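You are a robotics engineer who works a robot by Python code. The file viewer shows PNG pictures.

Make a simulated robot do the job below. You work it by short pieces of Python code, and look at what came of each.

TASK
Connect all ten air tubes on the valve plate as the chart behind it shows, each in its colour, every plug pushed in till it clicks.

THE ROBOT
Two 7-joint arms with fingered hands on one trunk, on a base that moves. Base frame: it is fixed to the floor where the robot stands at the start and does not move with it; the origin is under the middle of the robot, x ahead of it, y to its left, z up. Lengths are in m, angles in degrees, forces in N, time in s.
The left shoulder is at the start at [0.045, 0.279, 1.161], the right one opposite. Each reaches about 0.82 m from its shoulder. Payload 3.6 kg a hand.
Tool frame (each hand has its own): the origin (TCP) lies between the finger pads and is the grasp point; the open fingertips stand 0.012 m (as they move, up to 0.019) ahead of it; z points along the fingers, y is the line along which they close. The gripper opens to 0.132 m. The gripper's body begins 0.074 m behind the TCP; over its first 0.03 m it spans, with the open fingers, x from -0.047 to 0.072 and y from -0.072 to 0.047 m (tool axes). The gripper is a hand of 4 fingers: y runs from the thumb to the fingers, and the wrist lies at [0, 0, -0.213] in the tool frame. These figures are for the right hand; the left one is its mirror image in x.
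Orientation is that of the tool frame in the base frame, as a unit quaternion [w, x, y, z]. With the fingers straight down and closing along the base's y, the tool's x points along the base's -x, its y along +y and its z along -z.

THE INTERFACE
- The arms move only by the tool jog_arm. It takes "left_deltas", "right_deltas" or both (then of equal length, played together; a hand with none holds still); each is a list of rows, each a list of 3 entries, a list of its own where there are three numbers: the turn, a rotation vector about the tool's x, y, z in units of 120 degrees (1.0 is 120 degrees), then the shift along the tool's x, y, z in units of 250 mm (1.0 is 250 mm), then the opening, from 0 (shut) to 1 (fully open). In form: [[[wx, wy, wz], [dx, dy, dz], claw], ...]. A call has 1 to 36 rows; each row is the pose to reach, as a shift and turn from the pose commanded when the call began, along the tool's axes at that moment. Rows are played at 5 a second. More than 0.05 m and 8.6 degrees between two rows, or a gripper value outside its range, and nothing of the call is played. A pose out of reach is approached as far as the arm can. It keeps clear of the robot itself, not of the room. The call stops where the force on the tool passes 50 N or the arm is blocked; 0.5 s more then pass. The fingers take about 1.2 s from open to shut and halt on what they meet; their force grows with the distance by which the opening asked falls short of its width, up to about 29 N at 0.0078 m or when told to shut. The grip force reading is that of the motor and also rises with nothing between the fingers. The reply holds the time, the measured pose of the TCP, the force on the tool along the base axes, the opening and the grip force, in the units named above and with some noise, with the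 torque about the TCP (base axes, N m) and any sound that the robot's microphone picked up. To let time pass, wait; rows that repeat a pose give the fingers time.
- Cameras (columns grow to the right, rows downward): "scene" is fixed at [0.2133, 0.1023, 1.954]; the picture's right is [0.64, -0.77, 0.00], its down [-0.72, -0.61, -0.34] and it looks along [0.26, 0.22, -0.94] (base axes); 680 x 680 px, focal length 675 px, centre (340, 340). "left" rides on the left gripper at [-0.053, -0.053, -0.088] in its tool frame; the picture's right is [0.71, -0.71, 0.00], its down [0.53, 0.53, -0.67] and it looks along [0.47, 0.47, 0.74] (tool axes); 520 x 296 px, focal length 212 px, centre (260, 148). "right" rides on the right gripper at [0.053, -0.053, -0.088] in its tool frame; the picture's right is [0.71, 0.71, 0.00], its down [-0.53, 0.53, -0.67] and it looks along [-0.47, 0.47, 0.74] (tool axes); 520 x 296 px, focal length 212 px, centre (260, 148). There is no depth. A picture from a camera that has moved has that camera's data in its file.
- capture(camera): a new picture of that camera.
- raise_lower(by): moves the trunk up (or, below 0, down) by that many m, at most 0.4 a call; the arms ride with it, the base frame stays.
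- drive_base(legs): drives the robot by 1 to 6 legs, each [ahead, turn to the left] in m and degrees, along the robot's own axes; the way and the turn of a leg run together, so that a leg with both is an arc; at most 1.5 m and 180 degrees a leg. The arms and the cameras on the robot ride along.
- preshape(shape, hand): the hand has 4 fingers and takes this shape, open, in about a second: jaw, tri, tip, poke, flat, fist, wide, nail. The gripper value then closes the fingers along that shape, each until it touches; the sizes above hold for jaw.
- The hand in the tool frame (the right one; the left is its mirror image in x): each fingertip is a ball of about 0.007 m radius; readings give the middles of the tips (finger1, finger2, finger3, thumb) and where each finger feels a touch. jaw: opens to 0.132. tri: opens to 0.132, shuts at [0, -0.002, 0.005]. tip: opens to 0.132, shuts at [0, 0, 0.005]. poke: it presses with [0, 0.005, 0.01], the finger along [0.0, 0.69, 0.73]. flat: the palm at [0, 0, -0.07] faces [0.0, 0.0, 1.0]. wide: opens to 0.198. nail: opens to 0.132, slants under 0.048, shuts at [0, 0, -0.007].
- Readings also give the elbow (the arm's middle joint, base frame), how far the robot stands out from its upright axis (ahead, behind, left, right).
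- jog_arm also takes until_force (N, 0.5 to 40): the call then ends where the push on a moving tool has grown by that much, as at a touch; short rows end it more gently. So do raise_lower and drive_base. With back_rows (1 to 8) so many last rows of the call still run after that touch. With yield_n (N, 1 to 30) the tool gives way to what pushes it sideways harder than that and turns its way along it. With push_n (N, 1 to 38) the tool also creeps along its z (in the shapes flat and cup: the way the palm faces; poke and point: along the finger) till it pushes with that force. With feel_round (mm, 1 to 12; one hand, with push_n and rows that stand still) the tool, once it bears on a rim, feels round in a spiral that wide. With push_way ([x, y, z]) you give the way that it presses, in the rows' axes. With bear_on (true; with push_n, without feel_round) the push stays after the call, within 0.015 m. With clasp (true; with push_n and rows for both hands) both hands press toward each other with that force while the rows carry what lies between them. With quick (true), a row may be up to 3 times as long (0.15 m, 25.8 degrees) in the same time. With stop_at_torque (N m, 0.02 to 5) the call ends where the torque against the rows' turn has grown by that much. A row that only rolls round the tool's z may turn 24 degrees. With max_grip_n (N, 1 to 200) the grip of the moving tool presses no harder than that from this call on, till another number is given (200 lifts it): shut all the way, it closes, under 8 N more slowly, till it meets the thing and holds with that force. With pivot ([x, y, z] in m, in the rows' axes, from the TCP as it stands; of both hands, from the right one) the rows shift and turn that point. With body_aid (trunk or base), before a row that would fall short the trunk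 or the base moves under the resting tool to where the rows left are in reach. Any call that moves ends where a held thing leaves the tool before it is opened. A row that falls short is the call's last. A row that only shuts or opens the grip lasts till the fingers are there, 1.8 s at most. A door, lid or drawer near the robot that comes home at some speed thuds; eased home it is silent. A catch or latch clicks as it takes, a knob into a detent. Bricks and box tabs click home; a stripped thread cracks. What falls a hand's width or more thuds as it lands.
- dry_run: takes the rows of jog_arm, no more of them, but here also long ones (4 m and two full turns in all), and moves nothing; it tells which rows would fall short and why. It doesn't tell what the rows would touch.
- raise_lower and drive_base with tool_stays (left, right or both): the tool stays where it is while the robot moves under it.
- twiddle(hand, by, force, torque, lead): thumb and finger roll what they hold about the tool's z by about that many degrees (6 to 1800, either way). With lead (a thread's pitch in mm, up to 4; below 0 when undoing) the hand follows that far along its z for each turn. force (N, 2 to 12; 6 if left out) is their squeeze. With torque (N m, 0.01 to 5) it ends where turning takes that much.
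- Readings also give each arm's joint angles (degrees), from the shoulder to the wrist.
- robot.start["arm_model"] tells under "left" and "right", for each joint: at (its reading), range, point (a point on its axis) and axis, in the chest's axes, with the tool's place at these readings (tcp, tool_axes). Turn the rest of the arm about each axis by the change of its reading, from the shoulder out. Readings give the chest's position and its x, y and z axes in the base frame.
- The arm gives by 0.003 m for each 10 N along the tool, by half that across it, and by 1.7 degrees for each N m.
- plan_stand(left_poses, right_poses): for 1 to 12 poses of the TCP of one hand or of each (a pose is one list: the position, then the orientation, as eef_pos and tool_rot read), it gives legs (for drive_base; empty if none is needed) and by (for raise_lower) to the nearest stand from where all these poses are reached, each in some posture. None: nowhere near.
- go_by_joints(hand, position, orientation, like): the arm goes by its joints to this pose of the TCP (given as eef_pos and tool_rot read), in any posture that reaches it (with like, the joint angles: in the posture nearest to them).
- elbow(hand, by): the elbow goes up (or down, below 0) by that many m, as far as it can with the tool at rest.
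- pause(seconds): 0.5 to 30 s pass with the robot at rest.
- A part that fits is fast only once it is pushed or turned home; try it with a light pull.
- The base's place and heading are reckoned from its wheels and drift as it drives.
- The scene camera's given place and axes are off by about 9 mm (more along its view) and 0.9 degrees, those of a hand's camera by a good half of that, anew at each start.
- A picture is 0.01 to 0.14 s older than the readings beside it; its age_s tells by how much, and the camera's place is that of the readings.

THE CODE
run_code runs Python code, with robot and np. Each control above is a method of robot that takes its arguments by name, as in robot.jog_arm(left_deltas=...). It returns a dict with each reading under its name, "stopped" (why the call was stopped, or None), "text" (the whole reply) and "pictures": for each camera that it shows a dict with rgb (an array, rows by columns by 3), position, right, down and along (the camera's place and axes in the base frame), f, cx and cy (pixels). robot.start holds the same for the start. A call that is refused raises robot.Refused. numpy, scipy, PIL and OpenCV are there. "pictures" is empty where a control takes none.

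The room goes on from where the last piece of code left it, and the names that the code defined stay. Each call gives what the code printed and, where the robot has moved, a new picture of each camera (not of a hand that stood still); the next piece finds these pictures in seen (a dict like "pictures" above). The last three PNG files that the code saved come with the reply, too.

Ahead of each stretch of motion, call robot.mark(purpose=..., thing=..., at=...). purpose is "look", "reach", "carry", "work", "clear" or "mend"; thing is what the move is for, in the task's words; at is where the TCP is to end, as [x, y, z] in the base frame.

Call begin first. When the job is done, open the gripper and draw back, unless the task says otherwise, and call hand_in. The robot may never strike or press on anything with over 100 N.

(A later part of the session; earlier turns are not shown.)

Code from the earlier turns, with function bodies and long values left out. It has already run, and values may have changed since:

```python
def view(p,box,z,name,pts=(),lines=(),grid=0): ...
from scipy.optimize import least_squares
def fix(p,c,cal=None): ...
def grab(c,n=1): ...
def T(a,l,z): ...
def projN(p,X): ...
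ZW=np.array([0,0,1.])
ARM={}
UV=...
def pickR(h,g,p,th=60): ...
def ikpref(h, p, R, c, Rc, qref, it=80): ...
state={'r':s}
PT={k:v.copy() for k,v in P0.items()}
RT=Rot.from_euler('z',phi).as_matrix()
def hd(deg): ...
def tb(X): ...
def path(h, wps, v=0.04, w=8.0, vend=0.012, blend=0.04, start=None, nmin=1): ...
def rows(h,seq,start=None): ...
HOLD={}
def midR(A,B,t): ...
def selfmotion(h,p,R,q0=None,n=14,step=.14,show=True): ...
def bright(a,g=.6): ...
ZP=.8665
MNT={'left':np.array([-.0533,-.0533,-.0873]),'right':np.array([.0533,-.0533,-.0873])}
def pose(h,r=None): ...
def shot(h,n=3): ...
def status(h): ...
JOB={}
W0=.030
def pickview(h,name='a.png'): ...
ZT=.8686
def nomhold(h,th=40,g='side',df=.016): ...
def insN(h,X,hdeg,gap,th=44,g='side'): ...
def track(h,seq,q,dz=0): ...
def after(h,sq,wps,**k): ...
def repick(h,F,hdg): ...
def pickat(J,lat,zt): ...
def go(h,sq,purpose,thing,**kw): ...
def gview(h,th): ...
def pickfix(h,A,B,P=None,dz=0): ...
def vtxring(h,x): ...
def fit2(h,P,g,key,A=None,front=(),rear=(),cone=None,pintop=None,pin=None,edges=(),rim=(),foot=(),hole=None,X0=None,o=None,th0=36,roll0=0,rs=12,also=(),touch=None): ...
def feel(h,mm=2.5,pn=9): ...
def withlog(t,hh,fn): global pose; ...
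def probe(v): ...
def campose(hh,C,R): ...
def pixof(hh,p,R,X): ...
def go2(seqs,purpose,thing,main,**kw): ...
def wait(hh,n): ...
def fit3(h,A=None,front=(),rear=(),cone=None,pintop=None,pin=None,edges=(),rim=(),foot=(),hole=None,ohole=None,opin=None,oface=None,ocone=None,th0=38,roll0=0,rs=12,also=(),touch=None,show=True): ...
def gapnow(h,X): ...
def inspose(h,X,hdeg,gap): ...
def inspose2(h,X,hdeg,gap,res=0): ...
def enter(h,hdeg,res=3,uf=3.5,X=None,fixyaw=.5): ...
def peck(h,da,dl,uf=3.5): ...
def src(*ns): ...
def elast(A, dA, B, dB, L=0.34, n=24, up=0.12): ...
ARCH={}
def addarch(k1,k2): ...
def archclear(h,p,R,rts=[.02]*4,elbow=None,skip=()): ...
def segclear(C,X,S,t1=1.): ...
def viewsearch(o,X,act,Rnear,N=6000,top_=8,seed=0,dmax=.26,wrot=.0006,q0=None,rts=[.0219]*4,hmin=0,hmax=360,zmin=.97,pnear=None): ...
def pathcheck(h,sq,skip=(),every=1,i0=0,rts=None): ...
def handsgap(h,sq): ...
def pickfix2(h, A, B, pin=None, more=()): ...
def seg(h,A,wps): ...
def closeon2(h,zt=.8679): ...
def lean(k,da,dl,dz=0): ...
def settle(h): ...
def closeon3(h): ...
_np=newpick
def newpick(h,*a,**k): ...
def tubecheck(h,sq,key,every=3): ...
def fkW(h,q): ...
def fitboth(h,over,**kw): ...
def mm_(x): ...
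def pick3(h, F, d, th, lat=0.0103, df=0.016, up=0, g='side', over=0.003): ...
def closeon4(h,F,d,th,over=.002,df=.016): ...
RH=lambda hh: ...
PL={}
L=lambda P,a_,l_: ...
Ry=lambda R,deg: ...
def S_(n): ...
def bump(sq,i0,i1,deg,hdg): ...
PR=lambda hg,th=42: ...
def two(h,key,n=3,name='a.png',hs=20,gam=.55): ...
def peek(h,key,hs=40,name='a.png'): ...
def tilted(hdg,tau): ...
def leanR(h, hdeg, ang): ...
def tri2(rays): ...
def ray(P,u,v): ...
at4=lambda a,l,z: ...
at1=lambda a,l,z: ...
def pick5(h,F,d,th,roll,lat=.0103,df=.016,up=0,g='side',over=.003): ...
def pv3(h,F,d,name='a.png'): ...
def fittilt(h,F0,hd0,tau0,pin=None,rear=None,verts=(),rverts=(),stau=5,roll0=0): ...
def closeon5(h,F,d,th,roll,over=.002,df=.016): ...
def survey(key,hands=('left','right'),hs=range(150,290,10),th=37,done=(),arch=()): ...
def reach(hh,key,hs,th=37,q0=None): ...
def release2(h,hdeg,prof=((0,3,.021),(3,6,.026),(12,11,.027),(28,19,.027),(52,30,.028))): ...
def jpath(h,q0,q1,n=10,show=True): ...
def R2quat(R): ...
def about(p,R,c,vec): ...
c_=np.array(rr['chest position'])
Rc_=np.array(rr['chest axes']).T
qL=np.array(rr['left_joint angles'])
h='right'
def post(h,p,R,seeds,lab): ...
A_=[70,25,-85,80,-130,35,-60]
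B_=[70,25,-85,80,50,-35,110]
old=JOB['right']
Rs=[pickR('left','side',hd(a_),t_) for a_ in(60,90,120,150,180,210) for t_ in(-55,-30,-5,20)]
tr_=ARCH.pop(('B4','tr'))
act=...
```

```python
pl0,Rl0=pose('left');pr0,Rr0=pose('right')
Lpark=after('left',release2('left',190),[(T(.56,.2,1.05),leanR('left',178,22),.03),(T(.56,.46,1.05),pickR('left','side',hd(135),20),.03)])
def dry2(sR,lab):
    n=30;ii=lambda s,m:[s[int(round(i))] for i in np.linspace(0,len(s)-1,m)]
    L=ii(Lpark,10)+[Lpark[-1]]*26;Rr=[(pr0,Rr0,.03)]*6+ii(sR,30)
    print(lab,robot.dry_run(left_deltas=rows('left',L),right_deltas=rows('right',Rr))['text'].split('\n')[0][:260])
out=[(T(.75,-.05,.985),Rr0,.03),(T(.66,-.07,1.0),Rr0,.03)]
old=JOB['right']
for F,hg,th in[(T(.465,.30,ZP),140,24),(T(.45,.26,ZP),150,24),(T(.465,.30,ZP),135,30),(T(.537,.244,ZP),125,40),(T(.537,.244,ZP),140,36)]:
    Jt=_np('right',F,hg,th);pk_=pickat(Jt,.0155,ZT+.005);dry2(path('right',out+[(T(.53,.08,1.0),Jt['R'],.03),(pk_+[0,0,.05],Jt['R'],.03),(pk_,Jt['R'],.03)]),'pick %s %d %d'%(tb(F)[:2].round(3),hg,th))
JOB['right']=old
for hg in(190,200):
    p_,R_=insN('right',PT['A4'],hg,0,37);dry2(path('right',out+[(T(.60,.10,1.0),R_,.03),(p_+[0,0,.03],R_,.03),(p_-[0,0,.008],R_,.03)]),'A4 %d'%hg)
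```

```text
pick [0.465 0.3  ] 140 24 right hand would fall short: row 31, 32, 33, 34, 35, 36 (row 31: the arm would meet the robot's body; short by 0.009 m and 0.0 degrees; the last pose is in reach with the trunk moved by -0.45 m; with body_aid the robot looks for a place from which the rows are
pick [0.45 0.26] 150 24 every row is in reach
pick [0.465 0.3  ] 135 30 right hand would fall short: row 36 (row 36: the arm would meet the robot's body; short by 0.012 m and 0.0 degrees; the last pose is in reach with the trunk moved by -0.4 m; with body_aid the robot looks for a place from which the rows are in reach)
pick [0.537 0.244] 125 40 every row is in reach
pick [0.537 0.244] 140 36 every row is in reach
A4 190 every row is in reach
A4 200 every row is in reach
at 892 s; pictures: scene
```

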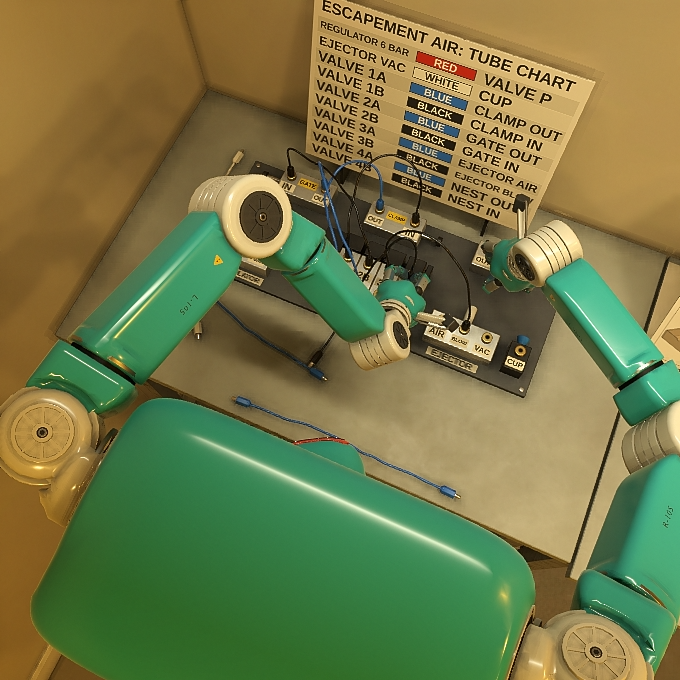

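```python
Rs=[pickR('left','side',hd(a_),t_) for a_ in(90,120,150,180) for t_ in(-40,-15,10)]
tr_=ARCH.pop(('B4','tr'))
for hg in(198,):
    act=insN('right',PT['A4'],hg,.008,37)
    c5=viewsearch('left',PT['A4'],act,Rs,N=20000,hmin=95,hmax=135,q0=qL,pnear=T(.58,.38,.98),dmax=.34,seed=5,top_=10,wrot=.0002)
ARCH['B4','tr']=tr_
```

```text
0 cost 0.453 az 116 el 35 d 0.324 rot 51 [ 79. 110.] tcp [0.666 0.342 1.063] z [ 0.64  0.03 -0.77] ('P', 115.6, 'f1.0.0') ('REG-P', 17, 'f3.0.0') [ 112   60 -129  131 -143   54 -143] [0.48 0.53 1.43]
1 cost 0.483 az 118 el 38 d 0.295 rot 39 [161.  60.] tcp [0.666 0.299 1.047] z [ 0.4  -0.26 -0.88] ('P', 99.4, 'f4.0.0') ('REG-P', 20, 'f4.0.0') [ 114   59 -132  121 -120   24 -152] [0.48 0.53 1.44]
489 candidates {'B2': 7, 'B1': 10, 'B1-CI': 8, 'A1-CO': 86, 'REG-P': 230, 'P': 24, 'A2-GO': 31, 'REG': 7, 'knob': 4, 'A1': 7, 'B3-BLOW': 3, 'ik': 69, 'B2-GI': 1}
at 892 s; pictures: none, as the robot has not moved
```

```python
VIEWL5=c5[0];Rv=VIEWL5[1];print(tb(Rv@UV['left','side']),tb(VIEWL5[0]+Rv@MNT['left']))
Rm=pickR('left','side',hd(130),-18)
sqL=after('left',release2('left',192),[(T(.595,.12,.975),leanR('left',183,40),.03),(T(.535,.18,1.02),midR(leanR('left',183,40),Rm,.5),.03),(T(.55,.30,1.065),Rm,.03),(T(.63,.345,1.075),Rv,.03),(*VIEWL5,.03)],v=.04)
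Q,E,EL,M=track('left',sqL,qL)
for i,(p,R,w) in enumerate(sqL): print(i,tb(p).round(3),Q[i].round(),M[i].min().round(),EL[i].round(3),archclear('left',p,R,[.022]*4,T(*EL[i]))[0])
h='right';qR=np.array(state['r']['right_joint angles']);J=newpick(h,*PL['bl3L'],44);J['thing']='blue tube plug for VALVE 4A';pk=pickat(J,.0155,ZT+.005)
sqR=path(h,[(T(.75,-.045,.985),Rr0,W0),(T(.66,-.07,1.0),midR(Rr0,J['R'],.15),W0),(T(.53,.0,.985),midR(Rr0,J['R'],.55),W0),(T(.455,.19,.945),midR(Rr0,J['R'],.92),W0),(pk+T(0,-.015,.03),J['R'],W0),(pk,J['R'],W0)],v=.036)
Q,E,EL,M=track(h,sqR,qR)
for i,(p,R,w) in enumerate(sqR): print(i,tb(p).round(3),Q[i].round(),M[i].min().round(),EL[i].round(3))
pathcheck(h,sqR)
```

```text
[0.4417 0.8062 0.3936] [0.5627 0.3845 1.0926]
0 [0.714 0.143 0.923] [  93.   11. -123.   93. -148.   68.    9.] 16.0 [0.551 0.32  1.28 ] ('B3-BLOW', 5, 'f2.1.0')
1 [0.711 0.142 0.926] [  93.   12. -123.   94. -148.   69.    9.] 16.0 [0.551 0.319 1.282] ('B4-tr', 4, 'f2.0.0')
2 [0.702 0.141 0.931] [  94.   11. -123.   96. -147.   70.   10.] 17.0 [0.551 0.317 1.287] ('B4-tr', 8, 'f2.0.0')
3 [0.687 0.137 0.939] [  95.   11. -122.   99. -146.   73.   12.] 18.0 [0.551 0.312 1.295] ('B4-tr', 20, 'f2.0.0')
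4 [0.663 0.132 0.95 ] [  98.   10. -122.  104. -144.   76.   14.] 20.0 [0.549 0.303 1.305] ('B4-tr', 43, 'f2.0.0')
5 [0.642 0.128 0.958] [ 101.   10. -121.  108. -140.   75.   14.] 24.0 [0.547 0.297 1.323] ('B3-BLOW', 57, 'f1.2.0')
6 [0.609 0.123 0.97 ] [ 105.   10. -119.  113. -133.   73.   12.] 28.0 [0.542 0.289 1.346] ('B3-BLOW', 73, 'f1.1.5')
7 [0.583 0.132 0.984] [ 110.   13. -119.  120. -132.   68.   10.] 24.0 [0.538 0.296 1.376] ('B3-BLOW', 96, 'f1.1.2')
8 [0.567 0.148 0.996] [ 113.   17. -121.  127. -135.   63.    7.] 17.0 [0.534 0.313 1.401] ('B4-tr', 114, 'f2.1.0')
9 [0.55  0.165 1.008] [ 117.   21. -123.  133. -138.   58.    3.] 11.0 [0.528 0.331 1.426] ('B4-tr', 121, 'f2.1.0')
10 [0.537 0.184 1.021] [ 120.   27. -126.  138. -141.   51.   -3.] 6.0 [0.52  0.356 1.449] ('B4-tr', 128, 'f2.1.0')
11 [0.539 0.215 1.033] [ 122.   36. -131.  141. -142.   43.  -15.] 3.0 [0.507 0.404 1.468] ('B4-tr', 122, 'f2.1.0')
12 [0.543 0.248 1.045] [ 124.   47. -135.  141. -137.   33.  -35.] 3.0 [0.486 0.458 1.48 ] ('B4-tr', 121, 'f2.0.5')
13 [0.548 0.281 1.058] [ 126.   56. -139.  139. -120.   26.  -66.] 5.0 [0.459 0.503 1.488] ('REG-P', 116, 'f2.1.0')
14 [0.554 0.302 1.065] [ 122.   65. -133.  138. -104.   32.  -94.] 6.0 [0.443 0.545 1.47 ] ('REG-P', 109, 'f2.1.0')
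15 [0.561 0.306 1.066] [ 117.   67. -127.  137. -105.   39. -101.] 7.0 [0.446 0.555 1.454] ('REG-P', 104, 'f2.1.0')
16 [0.568 0.31  1.067] [ 115.   66. -124.  137. -108.   44. -106.] 7.0 [0.449 0.557 1.448] ('REG-P', 101, 'f2.1.0')
17 [0.575 0.314 1.068] [ 115.   66. -123.  137. -110.   47. -110.] 7.0 [0.452 0.555 1.446] ('REG-P', 96, 'f3.1.0')
18 [0.583 0.318 1.069] [ 114.   65. -122.  137. -114.   50. -114.] 7.0 [0.455 0.552 1.445] ('REG-P', 88, 'f3.1.0')
19 [0.59  0.323 1.07 ] [ 114.   65. -122.  138. -117.   52. -119.] 6.0 [0.458 0.55  1.444] ('REG-P', 80, 'f3.1.0')
20 [0.597 0.327 1.071] [ 113.   64. -122.  138. -121.   54. -123.] 6.0 [0.46  0.549 1.442] ('REG-P', 73, 'f3.0.8')
21 [0.605 0.331 1.072] [ 113.   64. -122.  138. -126.   56. -127.] 6.0 [0.461 0.549 1.439] ('REG-P', 67, 'f3.0.0')
22 [0.612 0.335 1.073] [ 112.   64. -123.  139. -130.   58. -132.] 5.0 [0.462 0.55  1.435] ('REG-P', 60, 'f3.0.0')
23 [0.619 0.339 1.074] [ 111.   64. -123.  139. -135.   60. -137.] 5.0 [0.463 0.554 1.43 ] ('REG-P', 54, 'f3.0.0')
24 [0.625 0.342 1.074] [ 109.   65. -123.  140. -139.   61. -141.] 4.0 [0.462 0.557 1.426] ('REG-P', 50, 'f3.0.0')
25 [0.637 0.344 1.072] [ 108.   65. -123.  138. -142.   61. -146.] 6.0 [0.464 0.559 1.42 ] ('REG-P', 39, 'f3.0.0')
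26 [0.655 0.343 1.067] [ 106.   64. -122.  134. -142.   59. -148.] 10.0 [0.469 0.556 1.414] ('REG-P', 24, 'f3.0.0')
27 [0.666 0.342 1.063] [ 106.   63. -121.  132. -141.   58. -149.] 12.0 [0.473 0.553 1.411] ('REG-P', 17, 'f3.0.0')
0 [ 0.77  -0.01   0.967] [  61.   31.  -58.   80. -122.   73.  -14.] 42.0 [ 0.518 -0.271  1.17 ]
1 [ 0.754 -0.036  0.981] [  58.   36.  -56.   87. -121.   75.  -13.] 40.0 [ 0.507 -0.301  1.172]
2 [ 0.725 -0.052  0.989] [  55.   41.  -54.   96. -120.   77.   -9.] 38.0 [ 0.493 -0.329  1.17 ]
3 [ 0.691 -0.061  0.995] [  52.   45.  -53.  105. -118.   78.   -5.] 37.0 [ 0.477 -0.352  1.168]
4 [ 0.657 -0.066  0.999] [  49.   48.  -51.  112. -117.   78.   -1.] 32.0 [ 0.461 -0.371  1.165]
5 [ 0.626 -0.052  0.996] [  47.   49.  -51.  117. -116.   78.    4.] 27.0 [ 0.452 -0.375  1.157]
6 [ 0.595 -0.035  0.993] [  44.   48.  -51.  121. -116.   77.   10.] 23.0 [ 0.445 -0.376  1.147]
7 [ 0.565 -0.019  0.989] [  42.   48.  -51.  126. -117.   76.   15.] 18.0 [ 0.437 -0.376  1.135]
8 [ 0.535 -0.     0.985] [  39.   46.  -52.  129. -119.   74.   20.] 15.0 [ 0.43  -0.372  1.121]
9 [0.519 0.029 0.979] [  39.   42.  -55.  129. -122.   74.   24.] 15.0 [ 0.433 -0.353  1.106]
10 [0.506 0.061 0.972] [  39.   37.  -58.  127. -125.   73.   28.] 17.0 [ 0.437 -0.33   1.091]
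11 [0.493 0.093 0.965] [  39.   32.  -60.  125. -128.   72.   32.] 19.0 [ 0.439 -0.307  1.077]
12 [0.481 0.125 0.959] [  38.   27.  -63.  123. -131.   70.   35.] 21.0 [ 0.439 -0.282  1.065]
13 [0.468 0.156 0.952] [  38.   22.  -65.  120. -134.   68.   38.] 24.0 [ 0.437 -0.258  1.054]
14 [0.456 0.189 0.945] [  37.   17.  -67.  116. -136.   66.   40.] 28.0 [ 0.434 -0.233  1.044]
15 [0.447 0.221 0.938] [  38.   12.  -69.  111. -139.   64.   42.] 25.0 [ 0.432 -0.204  1.039]
16 [0.44  0.255 0.93 ] [  38.    7.  -71.  105. -141.   62.   43.] 23.0 [ 0.43  -0.175  1.037]
17 [0.432 0.284 0.923] [  39.    2.  -73.   99. -142.   59.   44.] 22.0 [ 0.426 -0.149  1.037]
18 [0.428 0.306 0.913] [  39.   -1.  -74.   94. -143.   57.   44.] 21.0 [ 0.421 -0.13   1.037]
19 [0.427 0.316 0.898] [  39.   -3.  -75.   90. -143.   54.   43.] 20.0 [ 0.419 -0.12   1.037]
20 [0.427 0.322 0.888] [  39.   -4.  -77.   87. -143.   51.   43.] 19.0 [ 0.419 -0.115  1.039]
right 21 rows; err 0.0000 margin 15 elbow l -0.38..-0.12 [(6.4, 'table', 'f1.0.0', 20), (38, 'B3-BLOW', 'f3.2.0', 0), (56.2, 'BLOW', 'f3.1.0', 0), (58.6, 'nest', 'f2.0.0', 0), (58.7, 'chart', 'cam', 0), (70.4, 'CUP', 'f2.0.0', 3)]
at 892 s; pictures: none, as the robot has not moved
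```

```python
R2_=pickR('left','side',hd(105),-8)
sqL=after('left',release2('left',192),[(T(.60,.12,.985),leanR('left',180,32),.03),(T(.575,.17,1.05),leanR('left',160,12),.03),(T(.60,.28,1.085),R2_,.03),(T(.652,.338,1.078),midR(R2_,Rv,.85),.03),(*VIEWL5,.03)],v=.04)
Q,E,EL,M=track('left',sqL,qL);print(M.min(1).round(),Q[:,5].round(),Q[-1].round());pathcheck('left',sqL,i0=3)
r=go2({'left':sqL,'right':sqR},'reach',JOB['right']['thing'],'right',max_grip_n=7) if M.min()>7 else None
if r:status('left');pickview('right')
```

```text
[16. 16. 17. 18. 20. 24. 27. 28. 27. 25. 24. 23. 23. 22. 22. 23. 23. 24. 24. 24. 22. 20. 18. 16. 14. 13. 12. 12. 12.] [68. 69. 70. 73. 76. 73. 67. 60. 52. 45. 39. 36. 35. 35. 36. 38. 40. 42. 44. 45. 46. 48. 49. 51. 53. 55. 56. 57. 58.] [ 106.   63. -122.  132. -142.   58. -148.]
left 29 rows; err 0.0000 margin 12 elbow l 0.30..0.55 [(10.4, 'A4', 'f3.0.5', 3), (16.6, 'valve', 'f3.1.0', 3), (17, 'REG-P', 'f3.0.0', 28), (20.6, 'B4', 'f2.0.0', 3), (21, 'B4-tr', 'f2.0.0', 3), (29, 'B3-BLOW', 'f2.1.0', 3)]
left rows 29 err 0.0 margins [46. 33. 23. 12. 16. 39. 24.] elbow l 0.301 0.551
right rows 29 err 0.0 margins [103.  19.  65.  15.  21.  37. 121.] elbow l -0.376 -0.115
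hands apart 0.032
t901.0 right tcp [0.4252 0.3214 0.8894] F [ 0.7 -0.7  0.1] w 0.0284 g 0.1 q [  40   -3  -77   88 -143   51   45] elb [ 0.42 -0.12  1.04] left extent 0.628
   tips [[22.1, 0.6, 5.9], [-0.1, 21.1, 5.5], [-22.2, -0.2, 5.7], [0.1, -21.2, 4.8]] z [874.  875.1 896.4 896.3] touch []
t901.0 left tcp [0.6645 0.3434 1.0656] F [-0.3  0.2 -0.7] w 0.03 g 0.0 q [ 107   63 -122  132 -140   58 -148] elb [0.47 0.55 1.42] left extent 0.628
   tips [[-22.0, -0.6, 5.2], [-0.1, 20.5, 5.9], [21.4, 0.8, 5.0], [0.1, -20.7, 4.7]] z [1047.7 1062.5 1075.3 1060.5] touch []
at 901 s; pictures: scene, right, left, a.png
```

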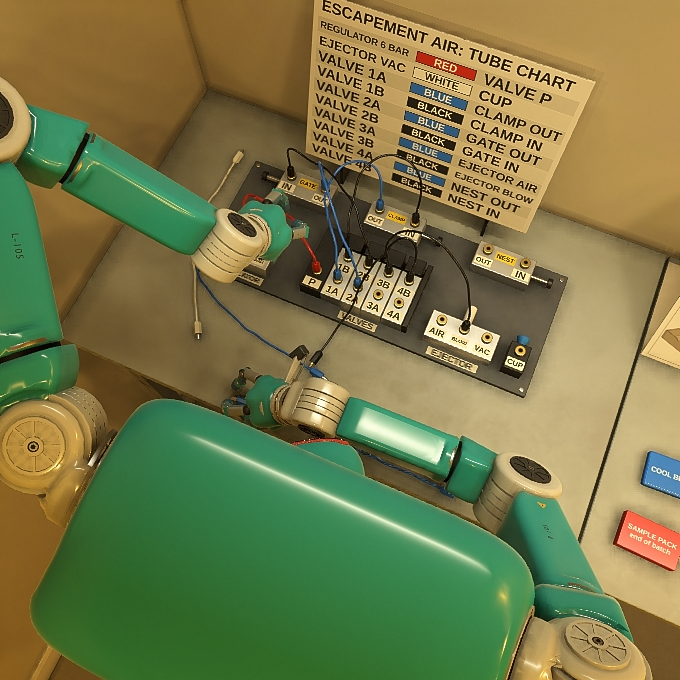

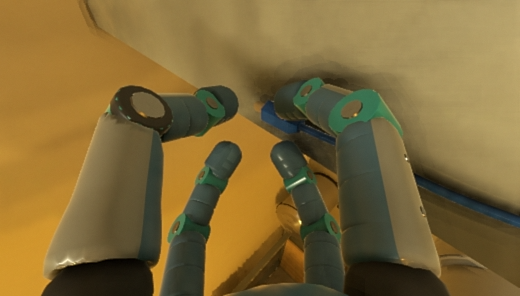

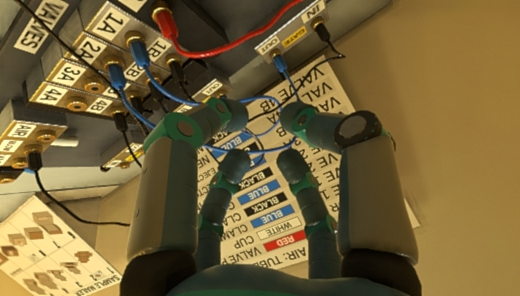

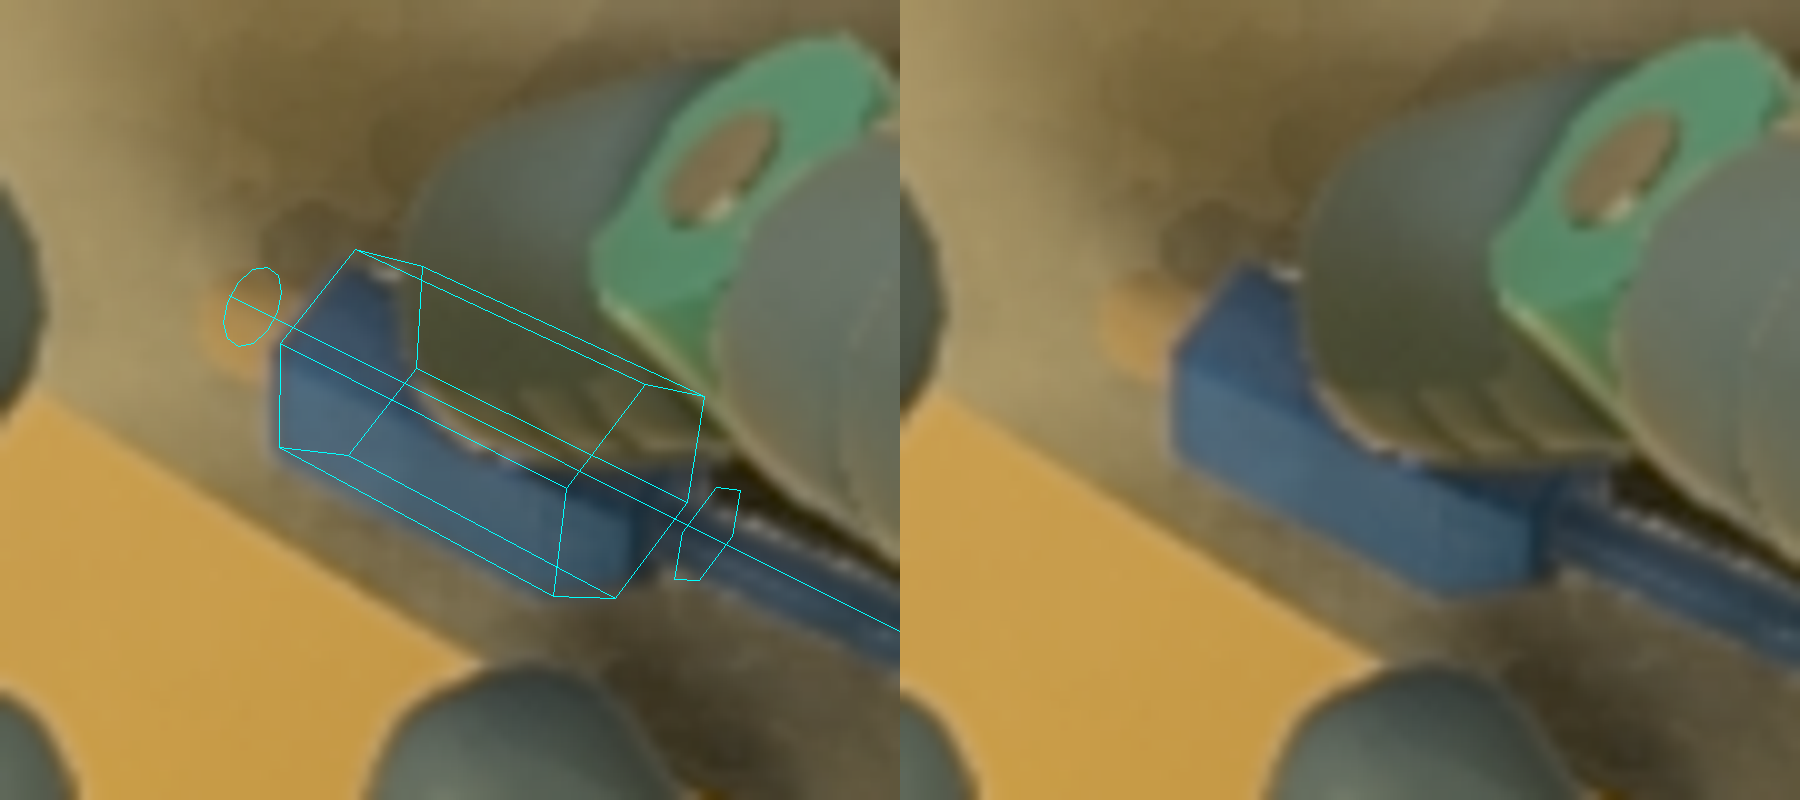

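```python
F,hg=pickfix('right',(542,602),(272,460));repick('right',F,hg);settle('right')
```

```text
axial 0.4 far 1.0 yaw 0.6 [-0.3 -0.   0.3 -0.   0. ]
  >> stopped in row 6 (right hand): the force on the tool changed by as much as was asked; the commanded pose now lies on the row's line, as far along as the tool got
t902.7 right tcp [0.428 0.322 0.881] F [-0.4  0.1  0.9] w 0.0289 g 0.0 q [  41   -4  -78   86 -142   50   44] elb [ 0.42 -0.11  1.04] left extent 0.628
   tips [[20.7, 0.3, 5.8], [-0.4, 21.0, 5.1], [-22.2, -0.2, 5.7], [0.1, -21.2, 4.8]] z [866.5 867.2 887.9 887.9] touch [[26, 5, 9], [4, 26, 9], None, None]
tip z at touch 0.8668
at 903 s; pictures: scene, right, a.png
```

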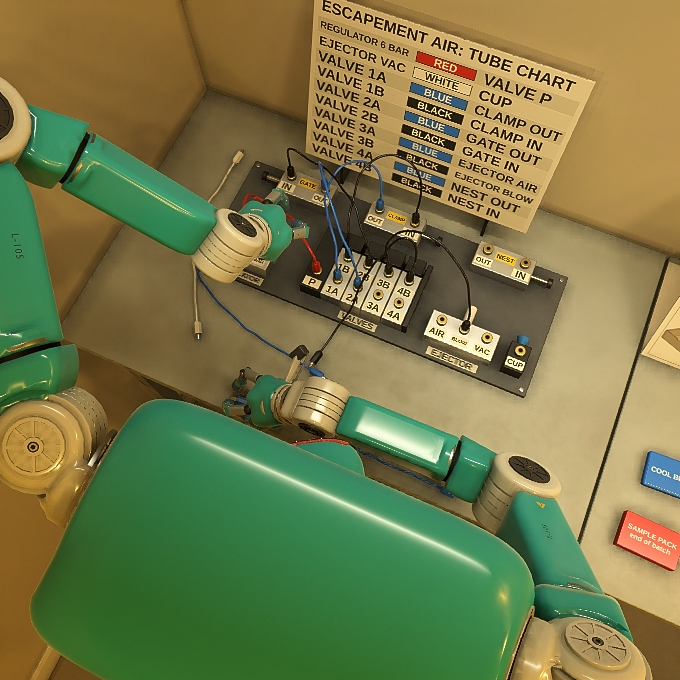

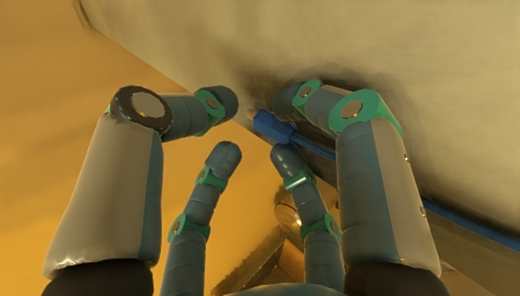

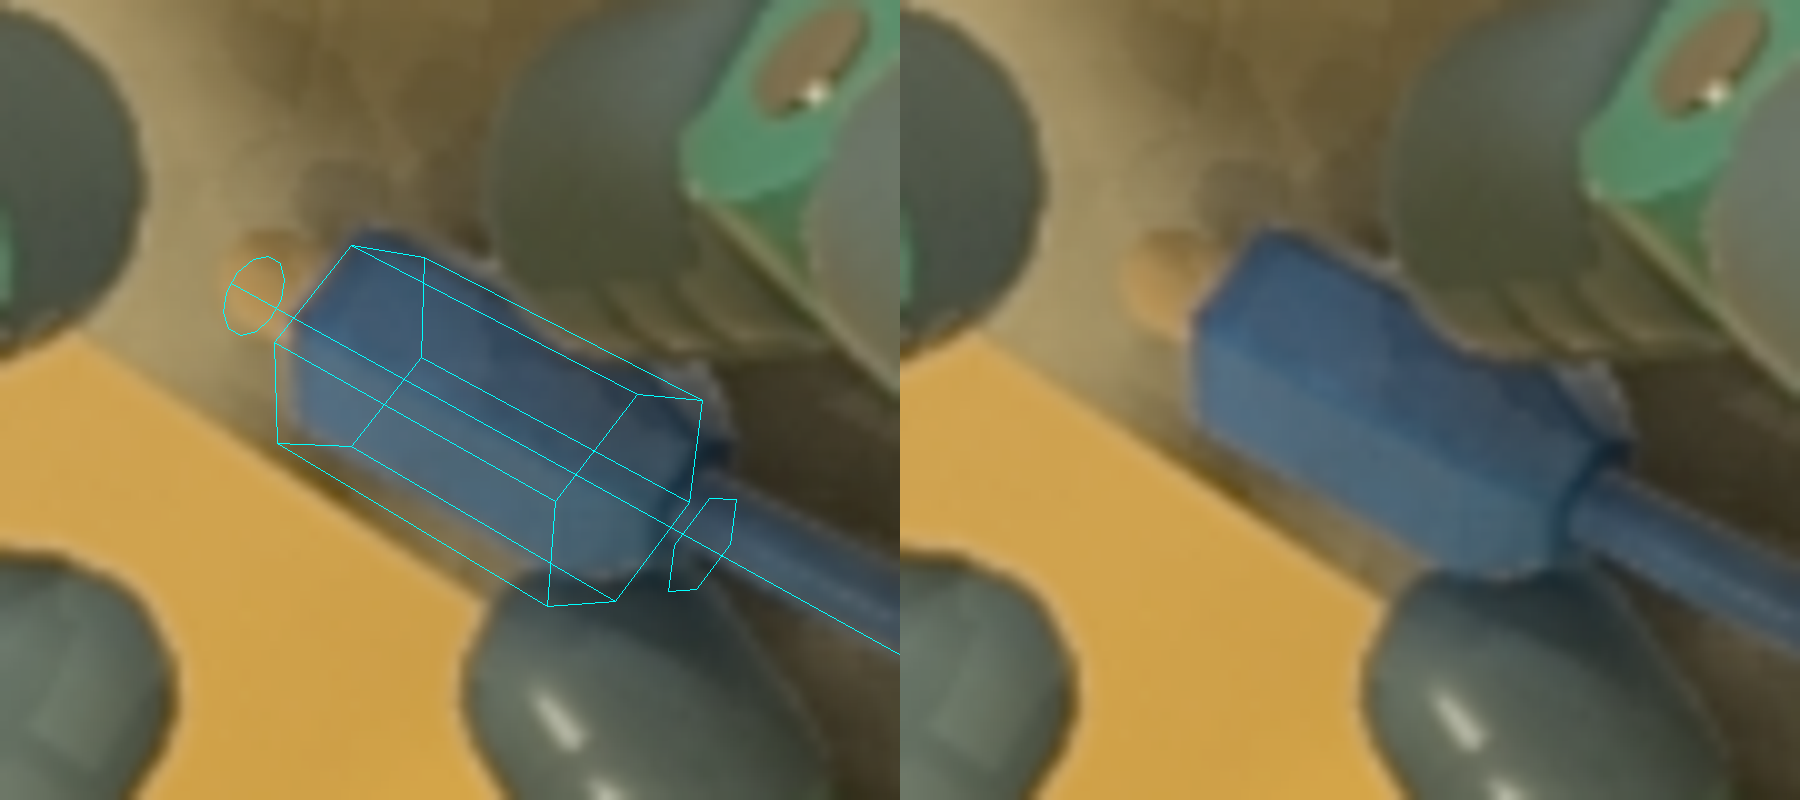

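```python
F,hg=pickfix('right',(555,578),(295,420),dz=-.0009);repick('right',F,hg);r=closeon3('right')
```

```text
axial -0.3 far -1.3 yaw -0.3 [ 0.2  0.  -0.3  0.  -0. ]
t913.6 right tcp [0.4273 0.3215 0.8801] F [ 0.3 -0.3  0.7] w 0.0192 g 7.0 q [  40   -4  -78   86 -142   49   43] elb [ 0.42 -0.12  1.04] left extent 0.628
   tips [[14.0, 0.4, 4.6], [0.1, 14.0, 4.1], [-7.4, 0.2, -0.1], [0.1, -9.8, 1.4]] z [869.7 870.2 883.7 883.9] touch [[12, 3, 7], [4, 12, 8], None, None]
at 915 s; pictures: scene, right, a.png
```

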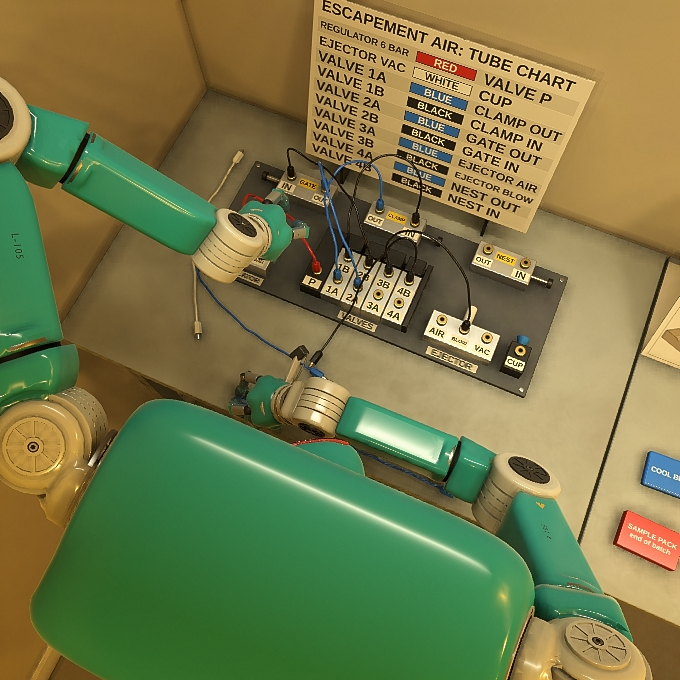

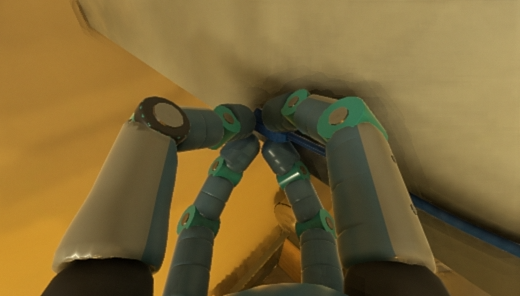

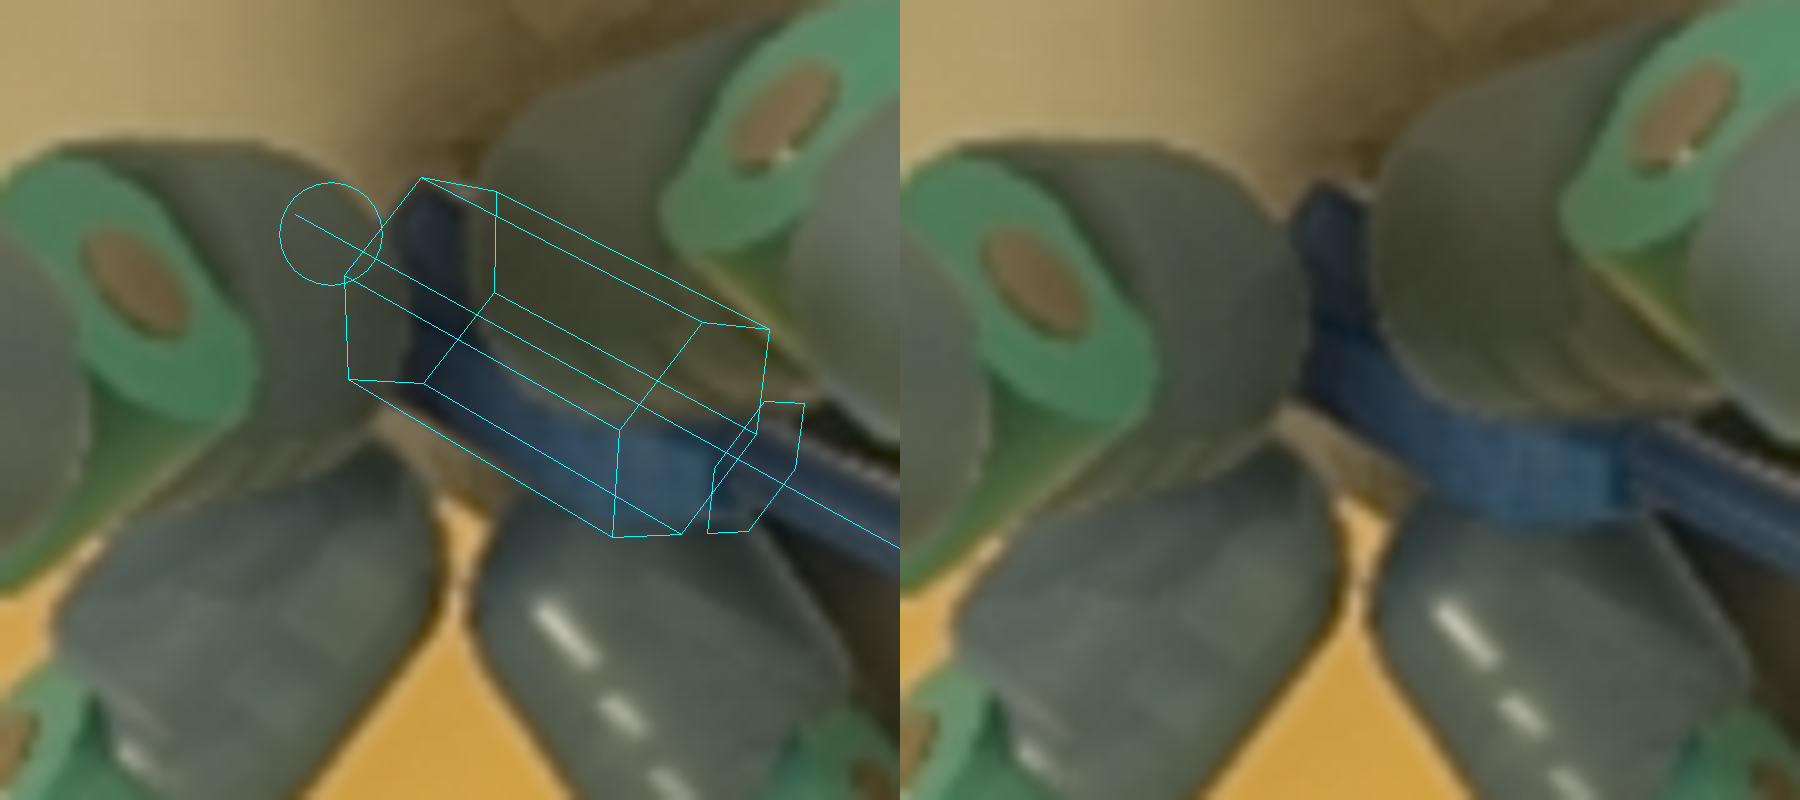

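```python
sc=fix(grab('scene',4),'scene');PLc=fix(shot('left',4),'left')
X=ARCH['B4','tr'];X2=ARCH['B3','BLOW']
view(dict(rgb=bright(np.asarray(sc['rgb']),.7)),(290,210,490,380),5,'a.png',lines=[projN(sc,X)[0],projN(sc,X2)[0]])
view(dict(rgb=bright(np.asarray(PLc['rgb']),.6)),(0,0,260,240),4,'b.png',lines=[projN(PLc,X)[0],projN(PLc,X2)[0]])
```

```text
at 920 s; pictures: a.png, b.png
```

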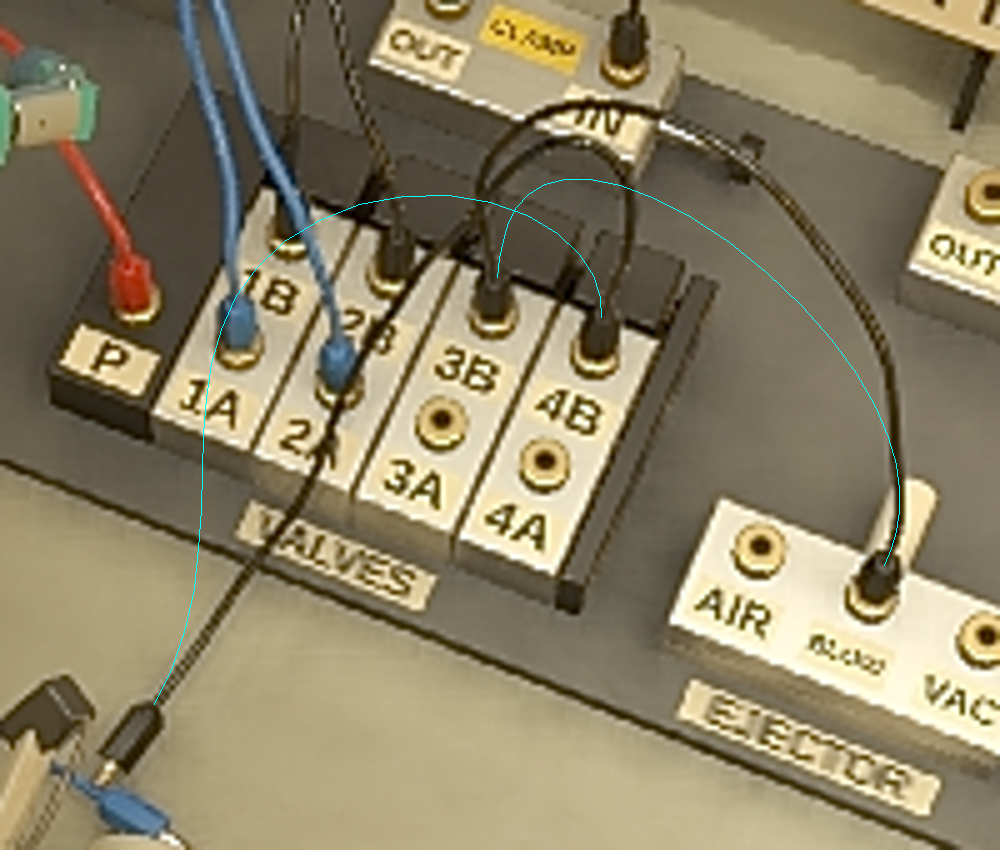

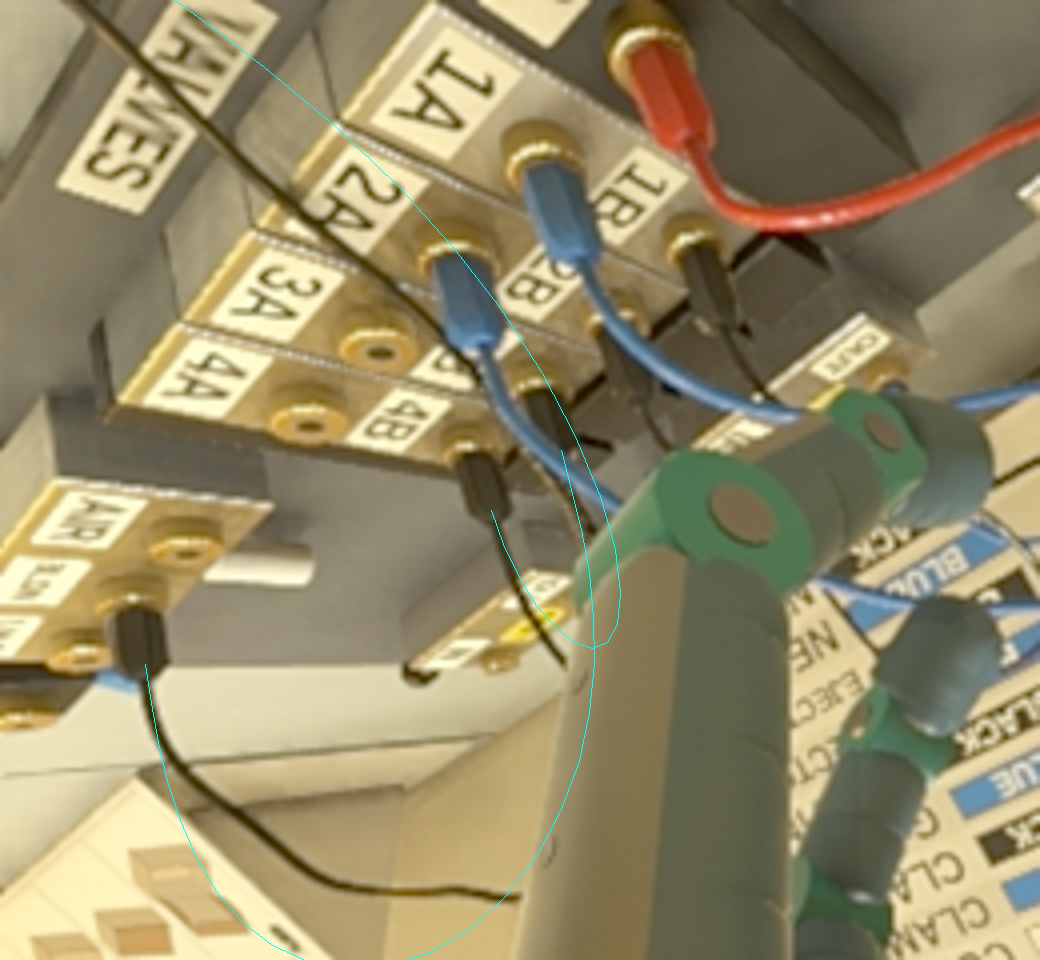

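```python
def dpoly(uv,L):
    A=L[:-1];D=L[1:]-A;t=(((uv[:,None]-A[None])*D[None]).sum(2)/(D*D).sum(1)[None]).clip(0,1);return np.linalg.norm(uv[:,None]-A[None]-t[...,None]*D[None],axis=2).min(1)
def fittube(X0,views,dA=ZW,dB=None,L=.34):
    n=len(X0)-1;ds=L/n;A,B=X0[0],X0[-1]
    def f(x):
        X=np.vstack([A,x.reshape(-1,3),B]);XX=np.vstack([A-dA*ds,X]+([B-dB*ds] if dB is not None else []));D=np.diff(XX,axis=0)
        r=[(np.diff(D,axis=0)/ds).ravel()*4,(np.linalg.norm(np.diff(X,axis=0),axis=1)/ds-1)*30]
        for P,pts in views:r.append(dpoly(np.array(pts,float),projN(P,X)[0])*.7)
        return np.concatenate(r)
    o=least_squares(f,X0[1:-1].ravel(),x_scale=.01,max_nfev=120);X=np.vstack([A,o.x.reshape(-1,3),B]);print([dpoly(np.array(p,float),projN(P,X)[0]).max().round(1) for P,p in views]);return X
gs=lambda L:[(290+u/5,210+v/5) for u,v in L];gl=lambda L:[(u/4,v/4) for u,v in L]
X0=elast(PT['B4']+[0,0,.0237],ZW,T(.5605,.240,.8675),hd(348)*.95+ZW*.3)
Xa=fittube(X0,[(sc,gs([(215,610),(290,510),(340,410),(385,325),(440,255),(480,200),(520,160),(570,142),(615,160),(632,210),(622,270)])),(PLc,gl([(75,0),(190,115),(300,215),(400,295),(470,365),(540,460),(590,540),(565,665),(525,600)]))])
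Xb=fittube(ARCH['B3','BLOW'],[(sc,gs([(483,220),(490,165),(530,120),(600,100),(680,125),(780,200),(870,330),(897,450)])),(PLc,gl([(165,750),(230,820),(330,880),(430,890),(520,898)]))],dB=ZW)
print((Xa@RT)[::2].round(3));print((Xb@RT)[::2].round(3));ARCH['B4','tr']=Xa;ARCH['B3','BLOW']=Xb
h='right';HOLD[h]=nomhold(h,37);HOLD[h]['x'][4]=0;p0,R0=pose(h);qR=np.array(state['r']['right_joint angles'])
pA,RA=inspose2(h,PT['A4'],196,.008,3)
wps=[(p0+T(.012,-.008,.045),midR(R0,RA,.03),0),(T(.49,.23,1.0),midR(R0,RA,.28),0),(T(.56,.15,1.015),midR(R0,RA,.68),0),(T(.63,.135,.985),RA,0),(pA+T(-.012,-.003,.02),RA,0),(pA,RA,0)]
sq=path(h,wps,v=.035,blend=.05);Q,E,EL,M=track(h,sq,qR)
for i,(p,R,w) in enumerate(sq): print(i,tb(p).round(3),tb(R@HOLD[h]['d']).round(2),Q[i].round(),M[i].min().round(),EL[i].round(3),E[i].round(3),'span %.3f'%np.linalg.norm(p-T(.425,-.03,.868)))
pathcheck(h,sq,i0=1,skip=('A4',));handsgap(h,sq);print(robot.dry_run(right_deltas=rows(h,sq))['text'].split('\n')[0][:260])
```

```text
[np.float64(3.5), np.float64(5.0)]
[np.float64(0.6), np.float64(1.1)]
[[0.727 0.147 0.93 ]
 [0.749 0.153 0.948]
 [0.756 0.161 0.974]
 [0.743 0.175 0.995]
 [0.717 0.184 1.002]
 [0.699 0.194 0.985]
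 [0.697 0.209 0.96 ]
 [0.683 0.215 0.936]
 [0.662 0.218 0.916]
 [0.638 0.222 0.901]
 [0.614 0.23  0.887]
 [0.588 0.235 0.876]
 [0.56  0.24  0.868]]
[[0.727 0.185 0.93 ]
 [0.73  0.191 0.957]
 [0.737 0.193 0.985]
 [0.744 0.183 1.01 ]
 [0.747 0.164 1.031]
 [0.742 0.139 1.044]
 [0.734 0.113 1.049]
 [0.725 0.088 1.04 ]
 [0.714 0.065 1.027]
 [0.701 0.048 1.008]
 [0.689 0.037 0.985]
 [0.681 0.031 0.958]
 [0.68  0.029 0.93 ]]
0 [0.433 0.318 0.902] [-0.06  0.99  0.11] [  45.   -2.  -78.   89. -140.   52.   45.] 21.0 [ 0.44  -0.117  1.056] 0.0 span 0.349
1 [0.443 0.306 0.931] [-0.12  0.99  0.06] [  51.    0.  -77.   94. -136.   56.   46.] 23.0 [ 0.464 -0.121  1.079] 0.0 span 0.342
2 [0.456 0.286 0.949] [-0.2   0.98 -0.02] [  56.    3.  -76.   98. -133.   61.   42.] 26.0 [ 0.485 -0.129  1.102] 0.0 span 0.328
3 [0.468 0.266 0.967] [-0.27  0.96 -0.1 ] [  60.    5.  -76.  102. -131.   65.   39.] 28.0 [ 0.501 -0.137  1.123] 0.0 span 0.316
4 [0.48  0.247 0.985] [-0.33  0.92 -0.19] [  64.    8.  -75.  105. -128.   69.   34.] 31.0 [ 0.515 -0.144  1.145] 0.0 span 0.305
5 [0.492 0.229 0.999] [-0.39  0.88 -0.28] [  67.   10.  -74.  107. -126.   73.   30.] 33.0 [ 0.525 -0.15   1.164] 0.0 span 0.298
6 [0.502 0.216 1.003] [-0.43  0.83 -0.37] [  69.   11.  -74.  108. -126.   76.   24.] 34.0 [ 0.53  -0.152  1.174] 0.0 span 0.291
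7 [0.513 0.204 1.005] [-0.45  0.77 -0.46] [  71.   12.  -75.  109. -127.   79.   19.] 35.0 [ 0.533 -0.154  1.183] 0.0 span 0.285
8 [0.523 0.192 1.007] [-0.47  0.7  -0.54] [  72.   13.  -76.  110. -128.   81.   14.] 34.0 [ 0.536 -0.157  1.19 ] 0.0 span 0.280
9 [0.533 0.18  1.009] [-0.47  0.62 -0.63] [  73.   14.  -76.  111. -130.   84.    9.] 31.0 [ 0.538 -0.16   1.195] 0.0 span 0.276
10 [0.544 0.168 1.012] [-0.46  0.54 -0.71] [  73.   15.  -77.  112. -133.   86.    3.] 29.0 [ 0.54  -0.165  1.2  ] 0.0 span 0.272
11 [0.554 0.157 1.014] [-0.43  0.46 -0.78] [  74.   16.  -78.  114. -136.   88.   -2.] 27.0 [ 0.541 -0.17   1.203] 0.0 span 0.270
12 [0.566 0.149 1.012] [-0.39  0.38 -0.84] [  74.   16.  -80.  114. -139.   89.   -8.] 25.0 [ 0.541 -0.174  1.202] 0.0 span 0.270
13 [0.579 0.146 1.007] [-0.34  0.29 -0.89] [  73.   16.  -81.  113. -144.   89.  -14.] 20.0 [ 0.539 -0.174  1.198] 0.0 span 0.272
14 [0.592 0.143 1.001] [-0.28  0.21 -0.94] [  72.   16.  -83.  112. -149.   89.  -20.] 15.0 [ 0.538 -0.175  1.195] 0.0 span 0.275
15 [0.605 0.14  0.996] [-0.21  0.13 -0.97] [  72.   17.  -86.  111. -154.   88.  -25.] 10.0 [ 0.538 -0.178  1.193] 0.0 span 0.279
16 [0.618 0.138 0.99 ] [-0.13  0.05 -0.99] [  72.   17.  -89.  110. -159.   86.  -30.] 5.0 [ 0.538 -0.18   1.192] 0.0 span 0.283
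17 [0.636 0.137 0.979] [-0.06 -0.01 -1.  ] [  72.   17.  -91.  107. -163.   83.  -34.] 1.0 [ 0.537 -0.182  1.189] 0.0 span 0.290
18 [0.652 0.14  0.961] [-0.05 -0.01 -1.  ] [  72.   16.  -93.  102. -164.   78.  -34.] 0.0 [ 0.536 -0.178  1.187] 0.0 span 0.299
19 [0.663 0.142 0.947] [-0.05 -0.01 -1.  ] [  72.   15.  -95.   98. -164.   75.  -33.] 0.0 [ 0.536 -0.171  1.187] 0.0 span 0.305
20 [0.669 0.144 0.937] [-0.05 -0.01 -1.  ] [  73.   14.  -97.   95. -164.   73.  -31.] 0.0 [ 0.536 -0.166  1.188] 0.0 span 0.308
right 21 rows; err 0.0004 margin 0 elbow l -0.18..-0.12 [(24.2, 'valve', 'f4.1.0', 20), (32.7, 'A3', 'f4.0.0', 20), (33.1, 'ejector', 'f3.2.0', 20), (37, 'B4-tr', 'f1.1.5', 20), (51, 'B3-BLOW', 'f1.0.0', 20), (52, 'A2-GO', 'f1.1.0', 20)]
other hand 0.071
every row is in reach
at 922 s; pictures: scene
```

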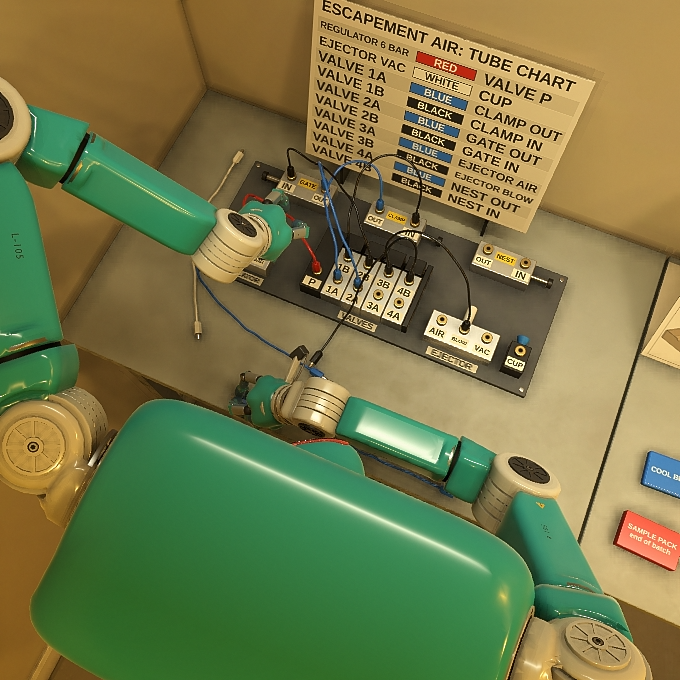

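```python
r=go(h,sq,'carry',JOB[h]['thing'],max_grip_n=9)
if r:two(h,'A4',n=4,hs=18)
```

```text
rows 21 err 0.0004 margins [ 96.  21.  50.  30.   0.  26. 126.] elbow l -0.182 -0.117
t929.2 right tcp [0.6687 0.1454 0.9369] F [ 0.6 -0.6 -0.6] w 0.0177 g 8.8 q [  85   11 -108   95 -158   69  -18] elb [ 0.55 -0.13  1.24] left extent 0.628
   tips [[14.8, -1.0, 2.4], [-0.3, 12.9, 4.2], [-4.8, -0.6, -0.3], [-0.2, -9.6, 1.3]] z [942.8 941.  934.1 930.7] touch [[12, 4, 8], [5, 12, 8], None, None]
at 932 s; pictures: scene, right, a.png
```

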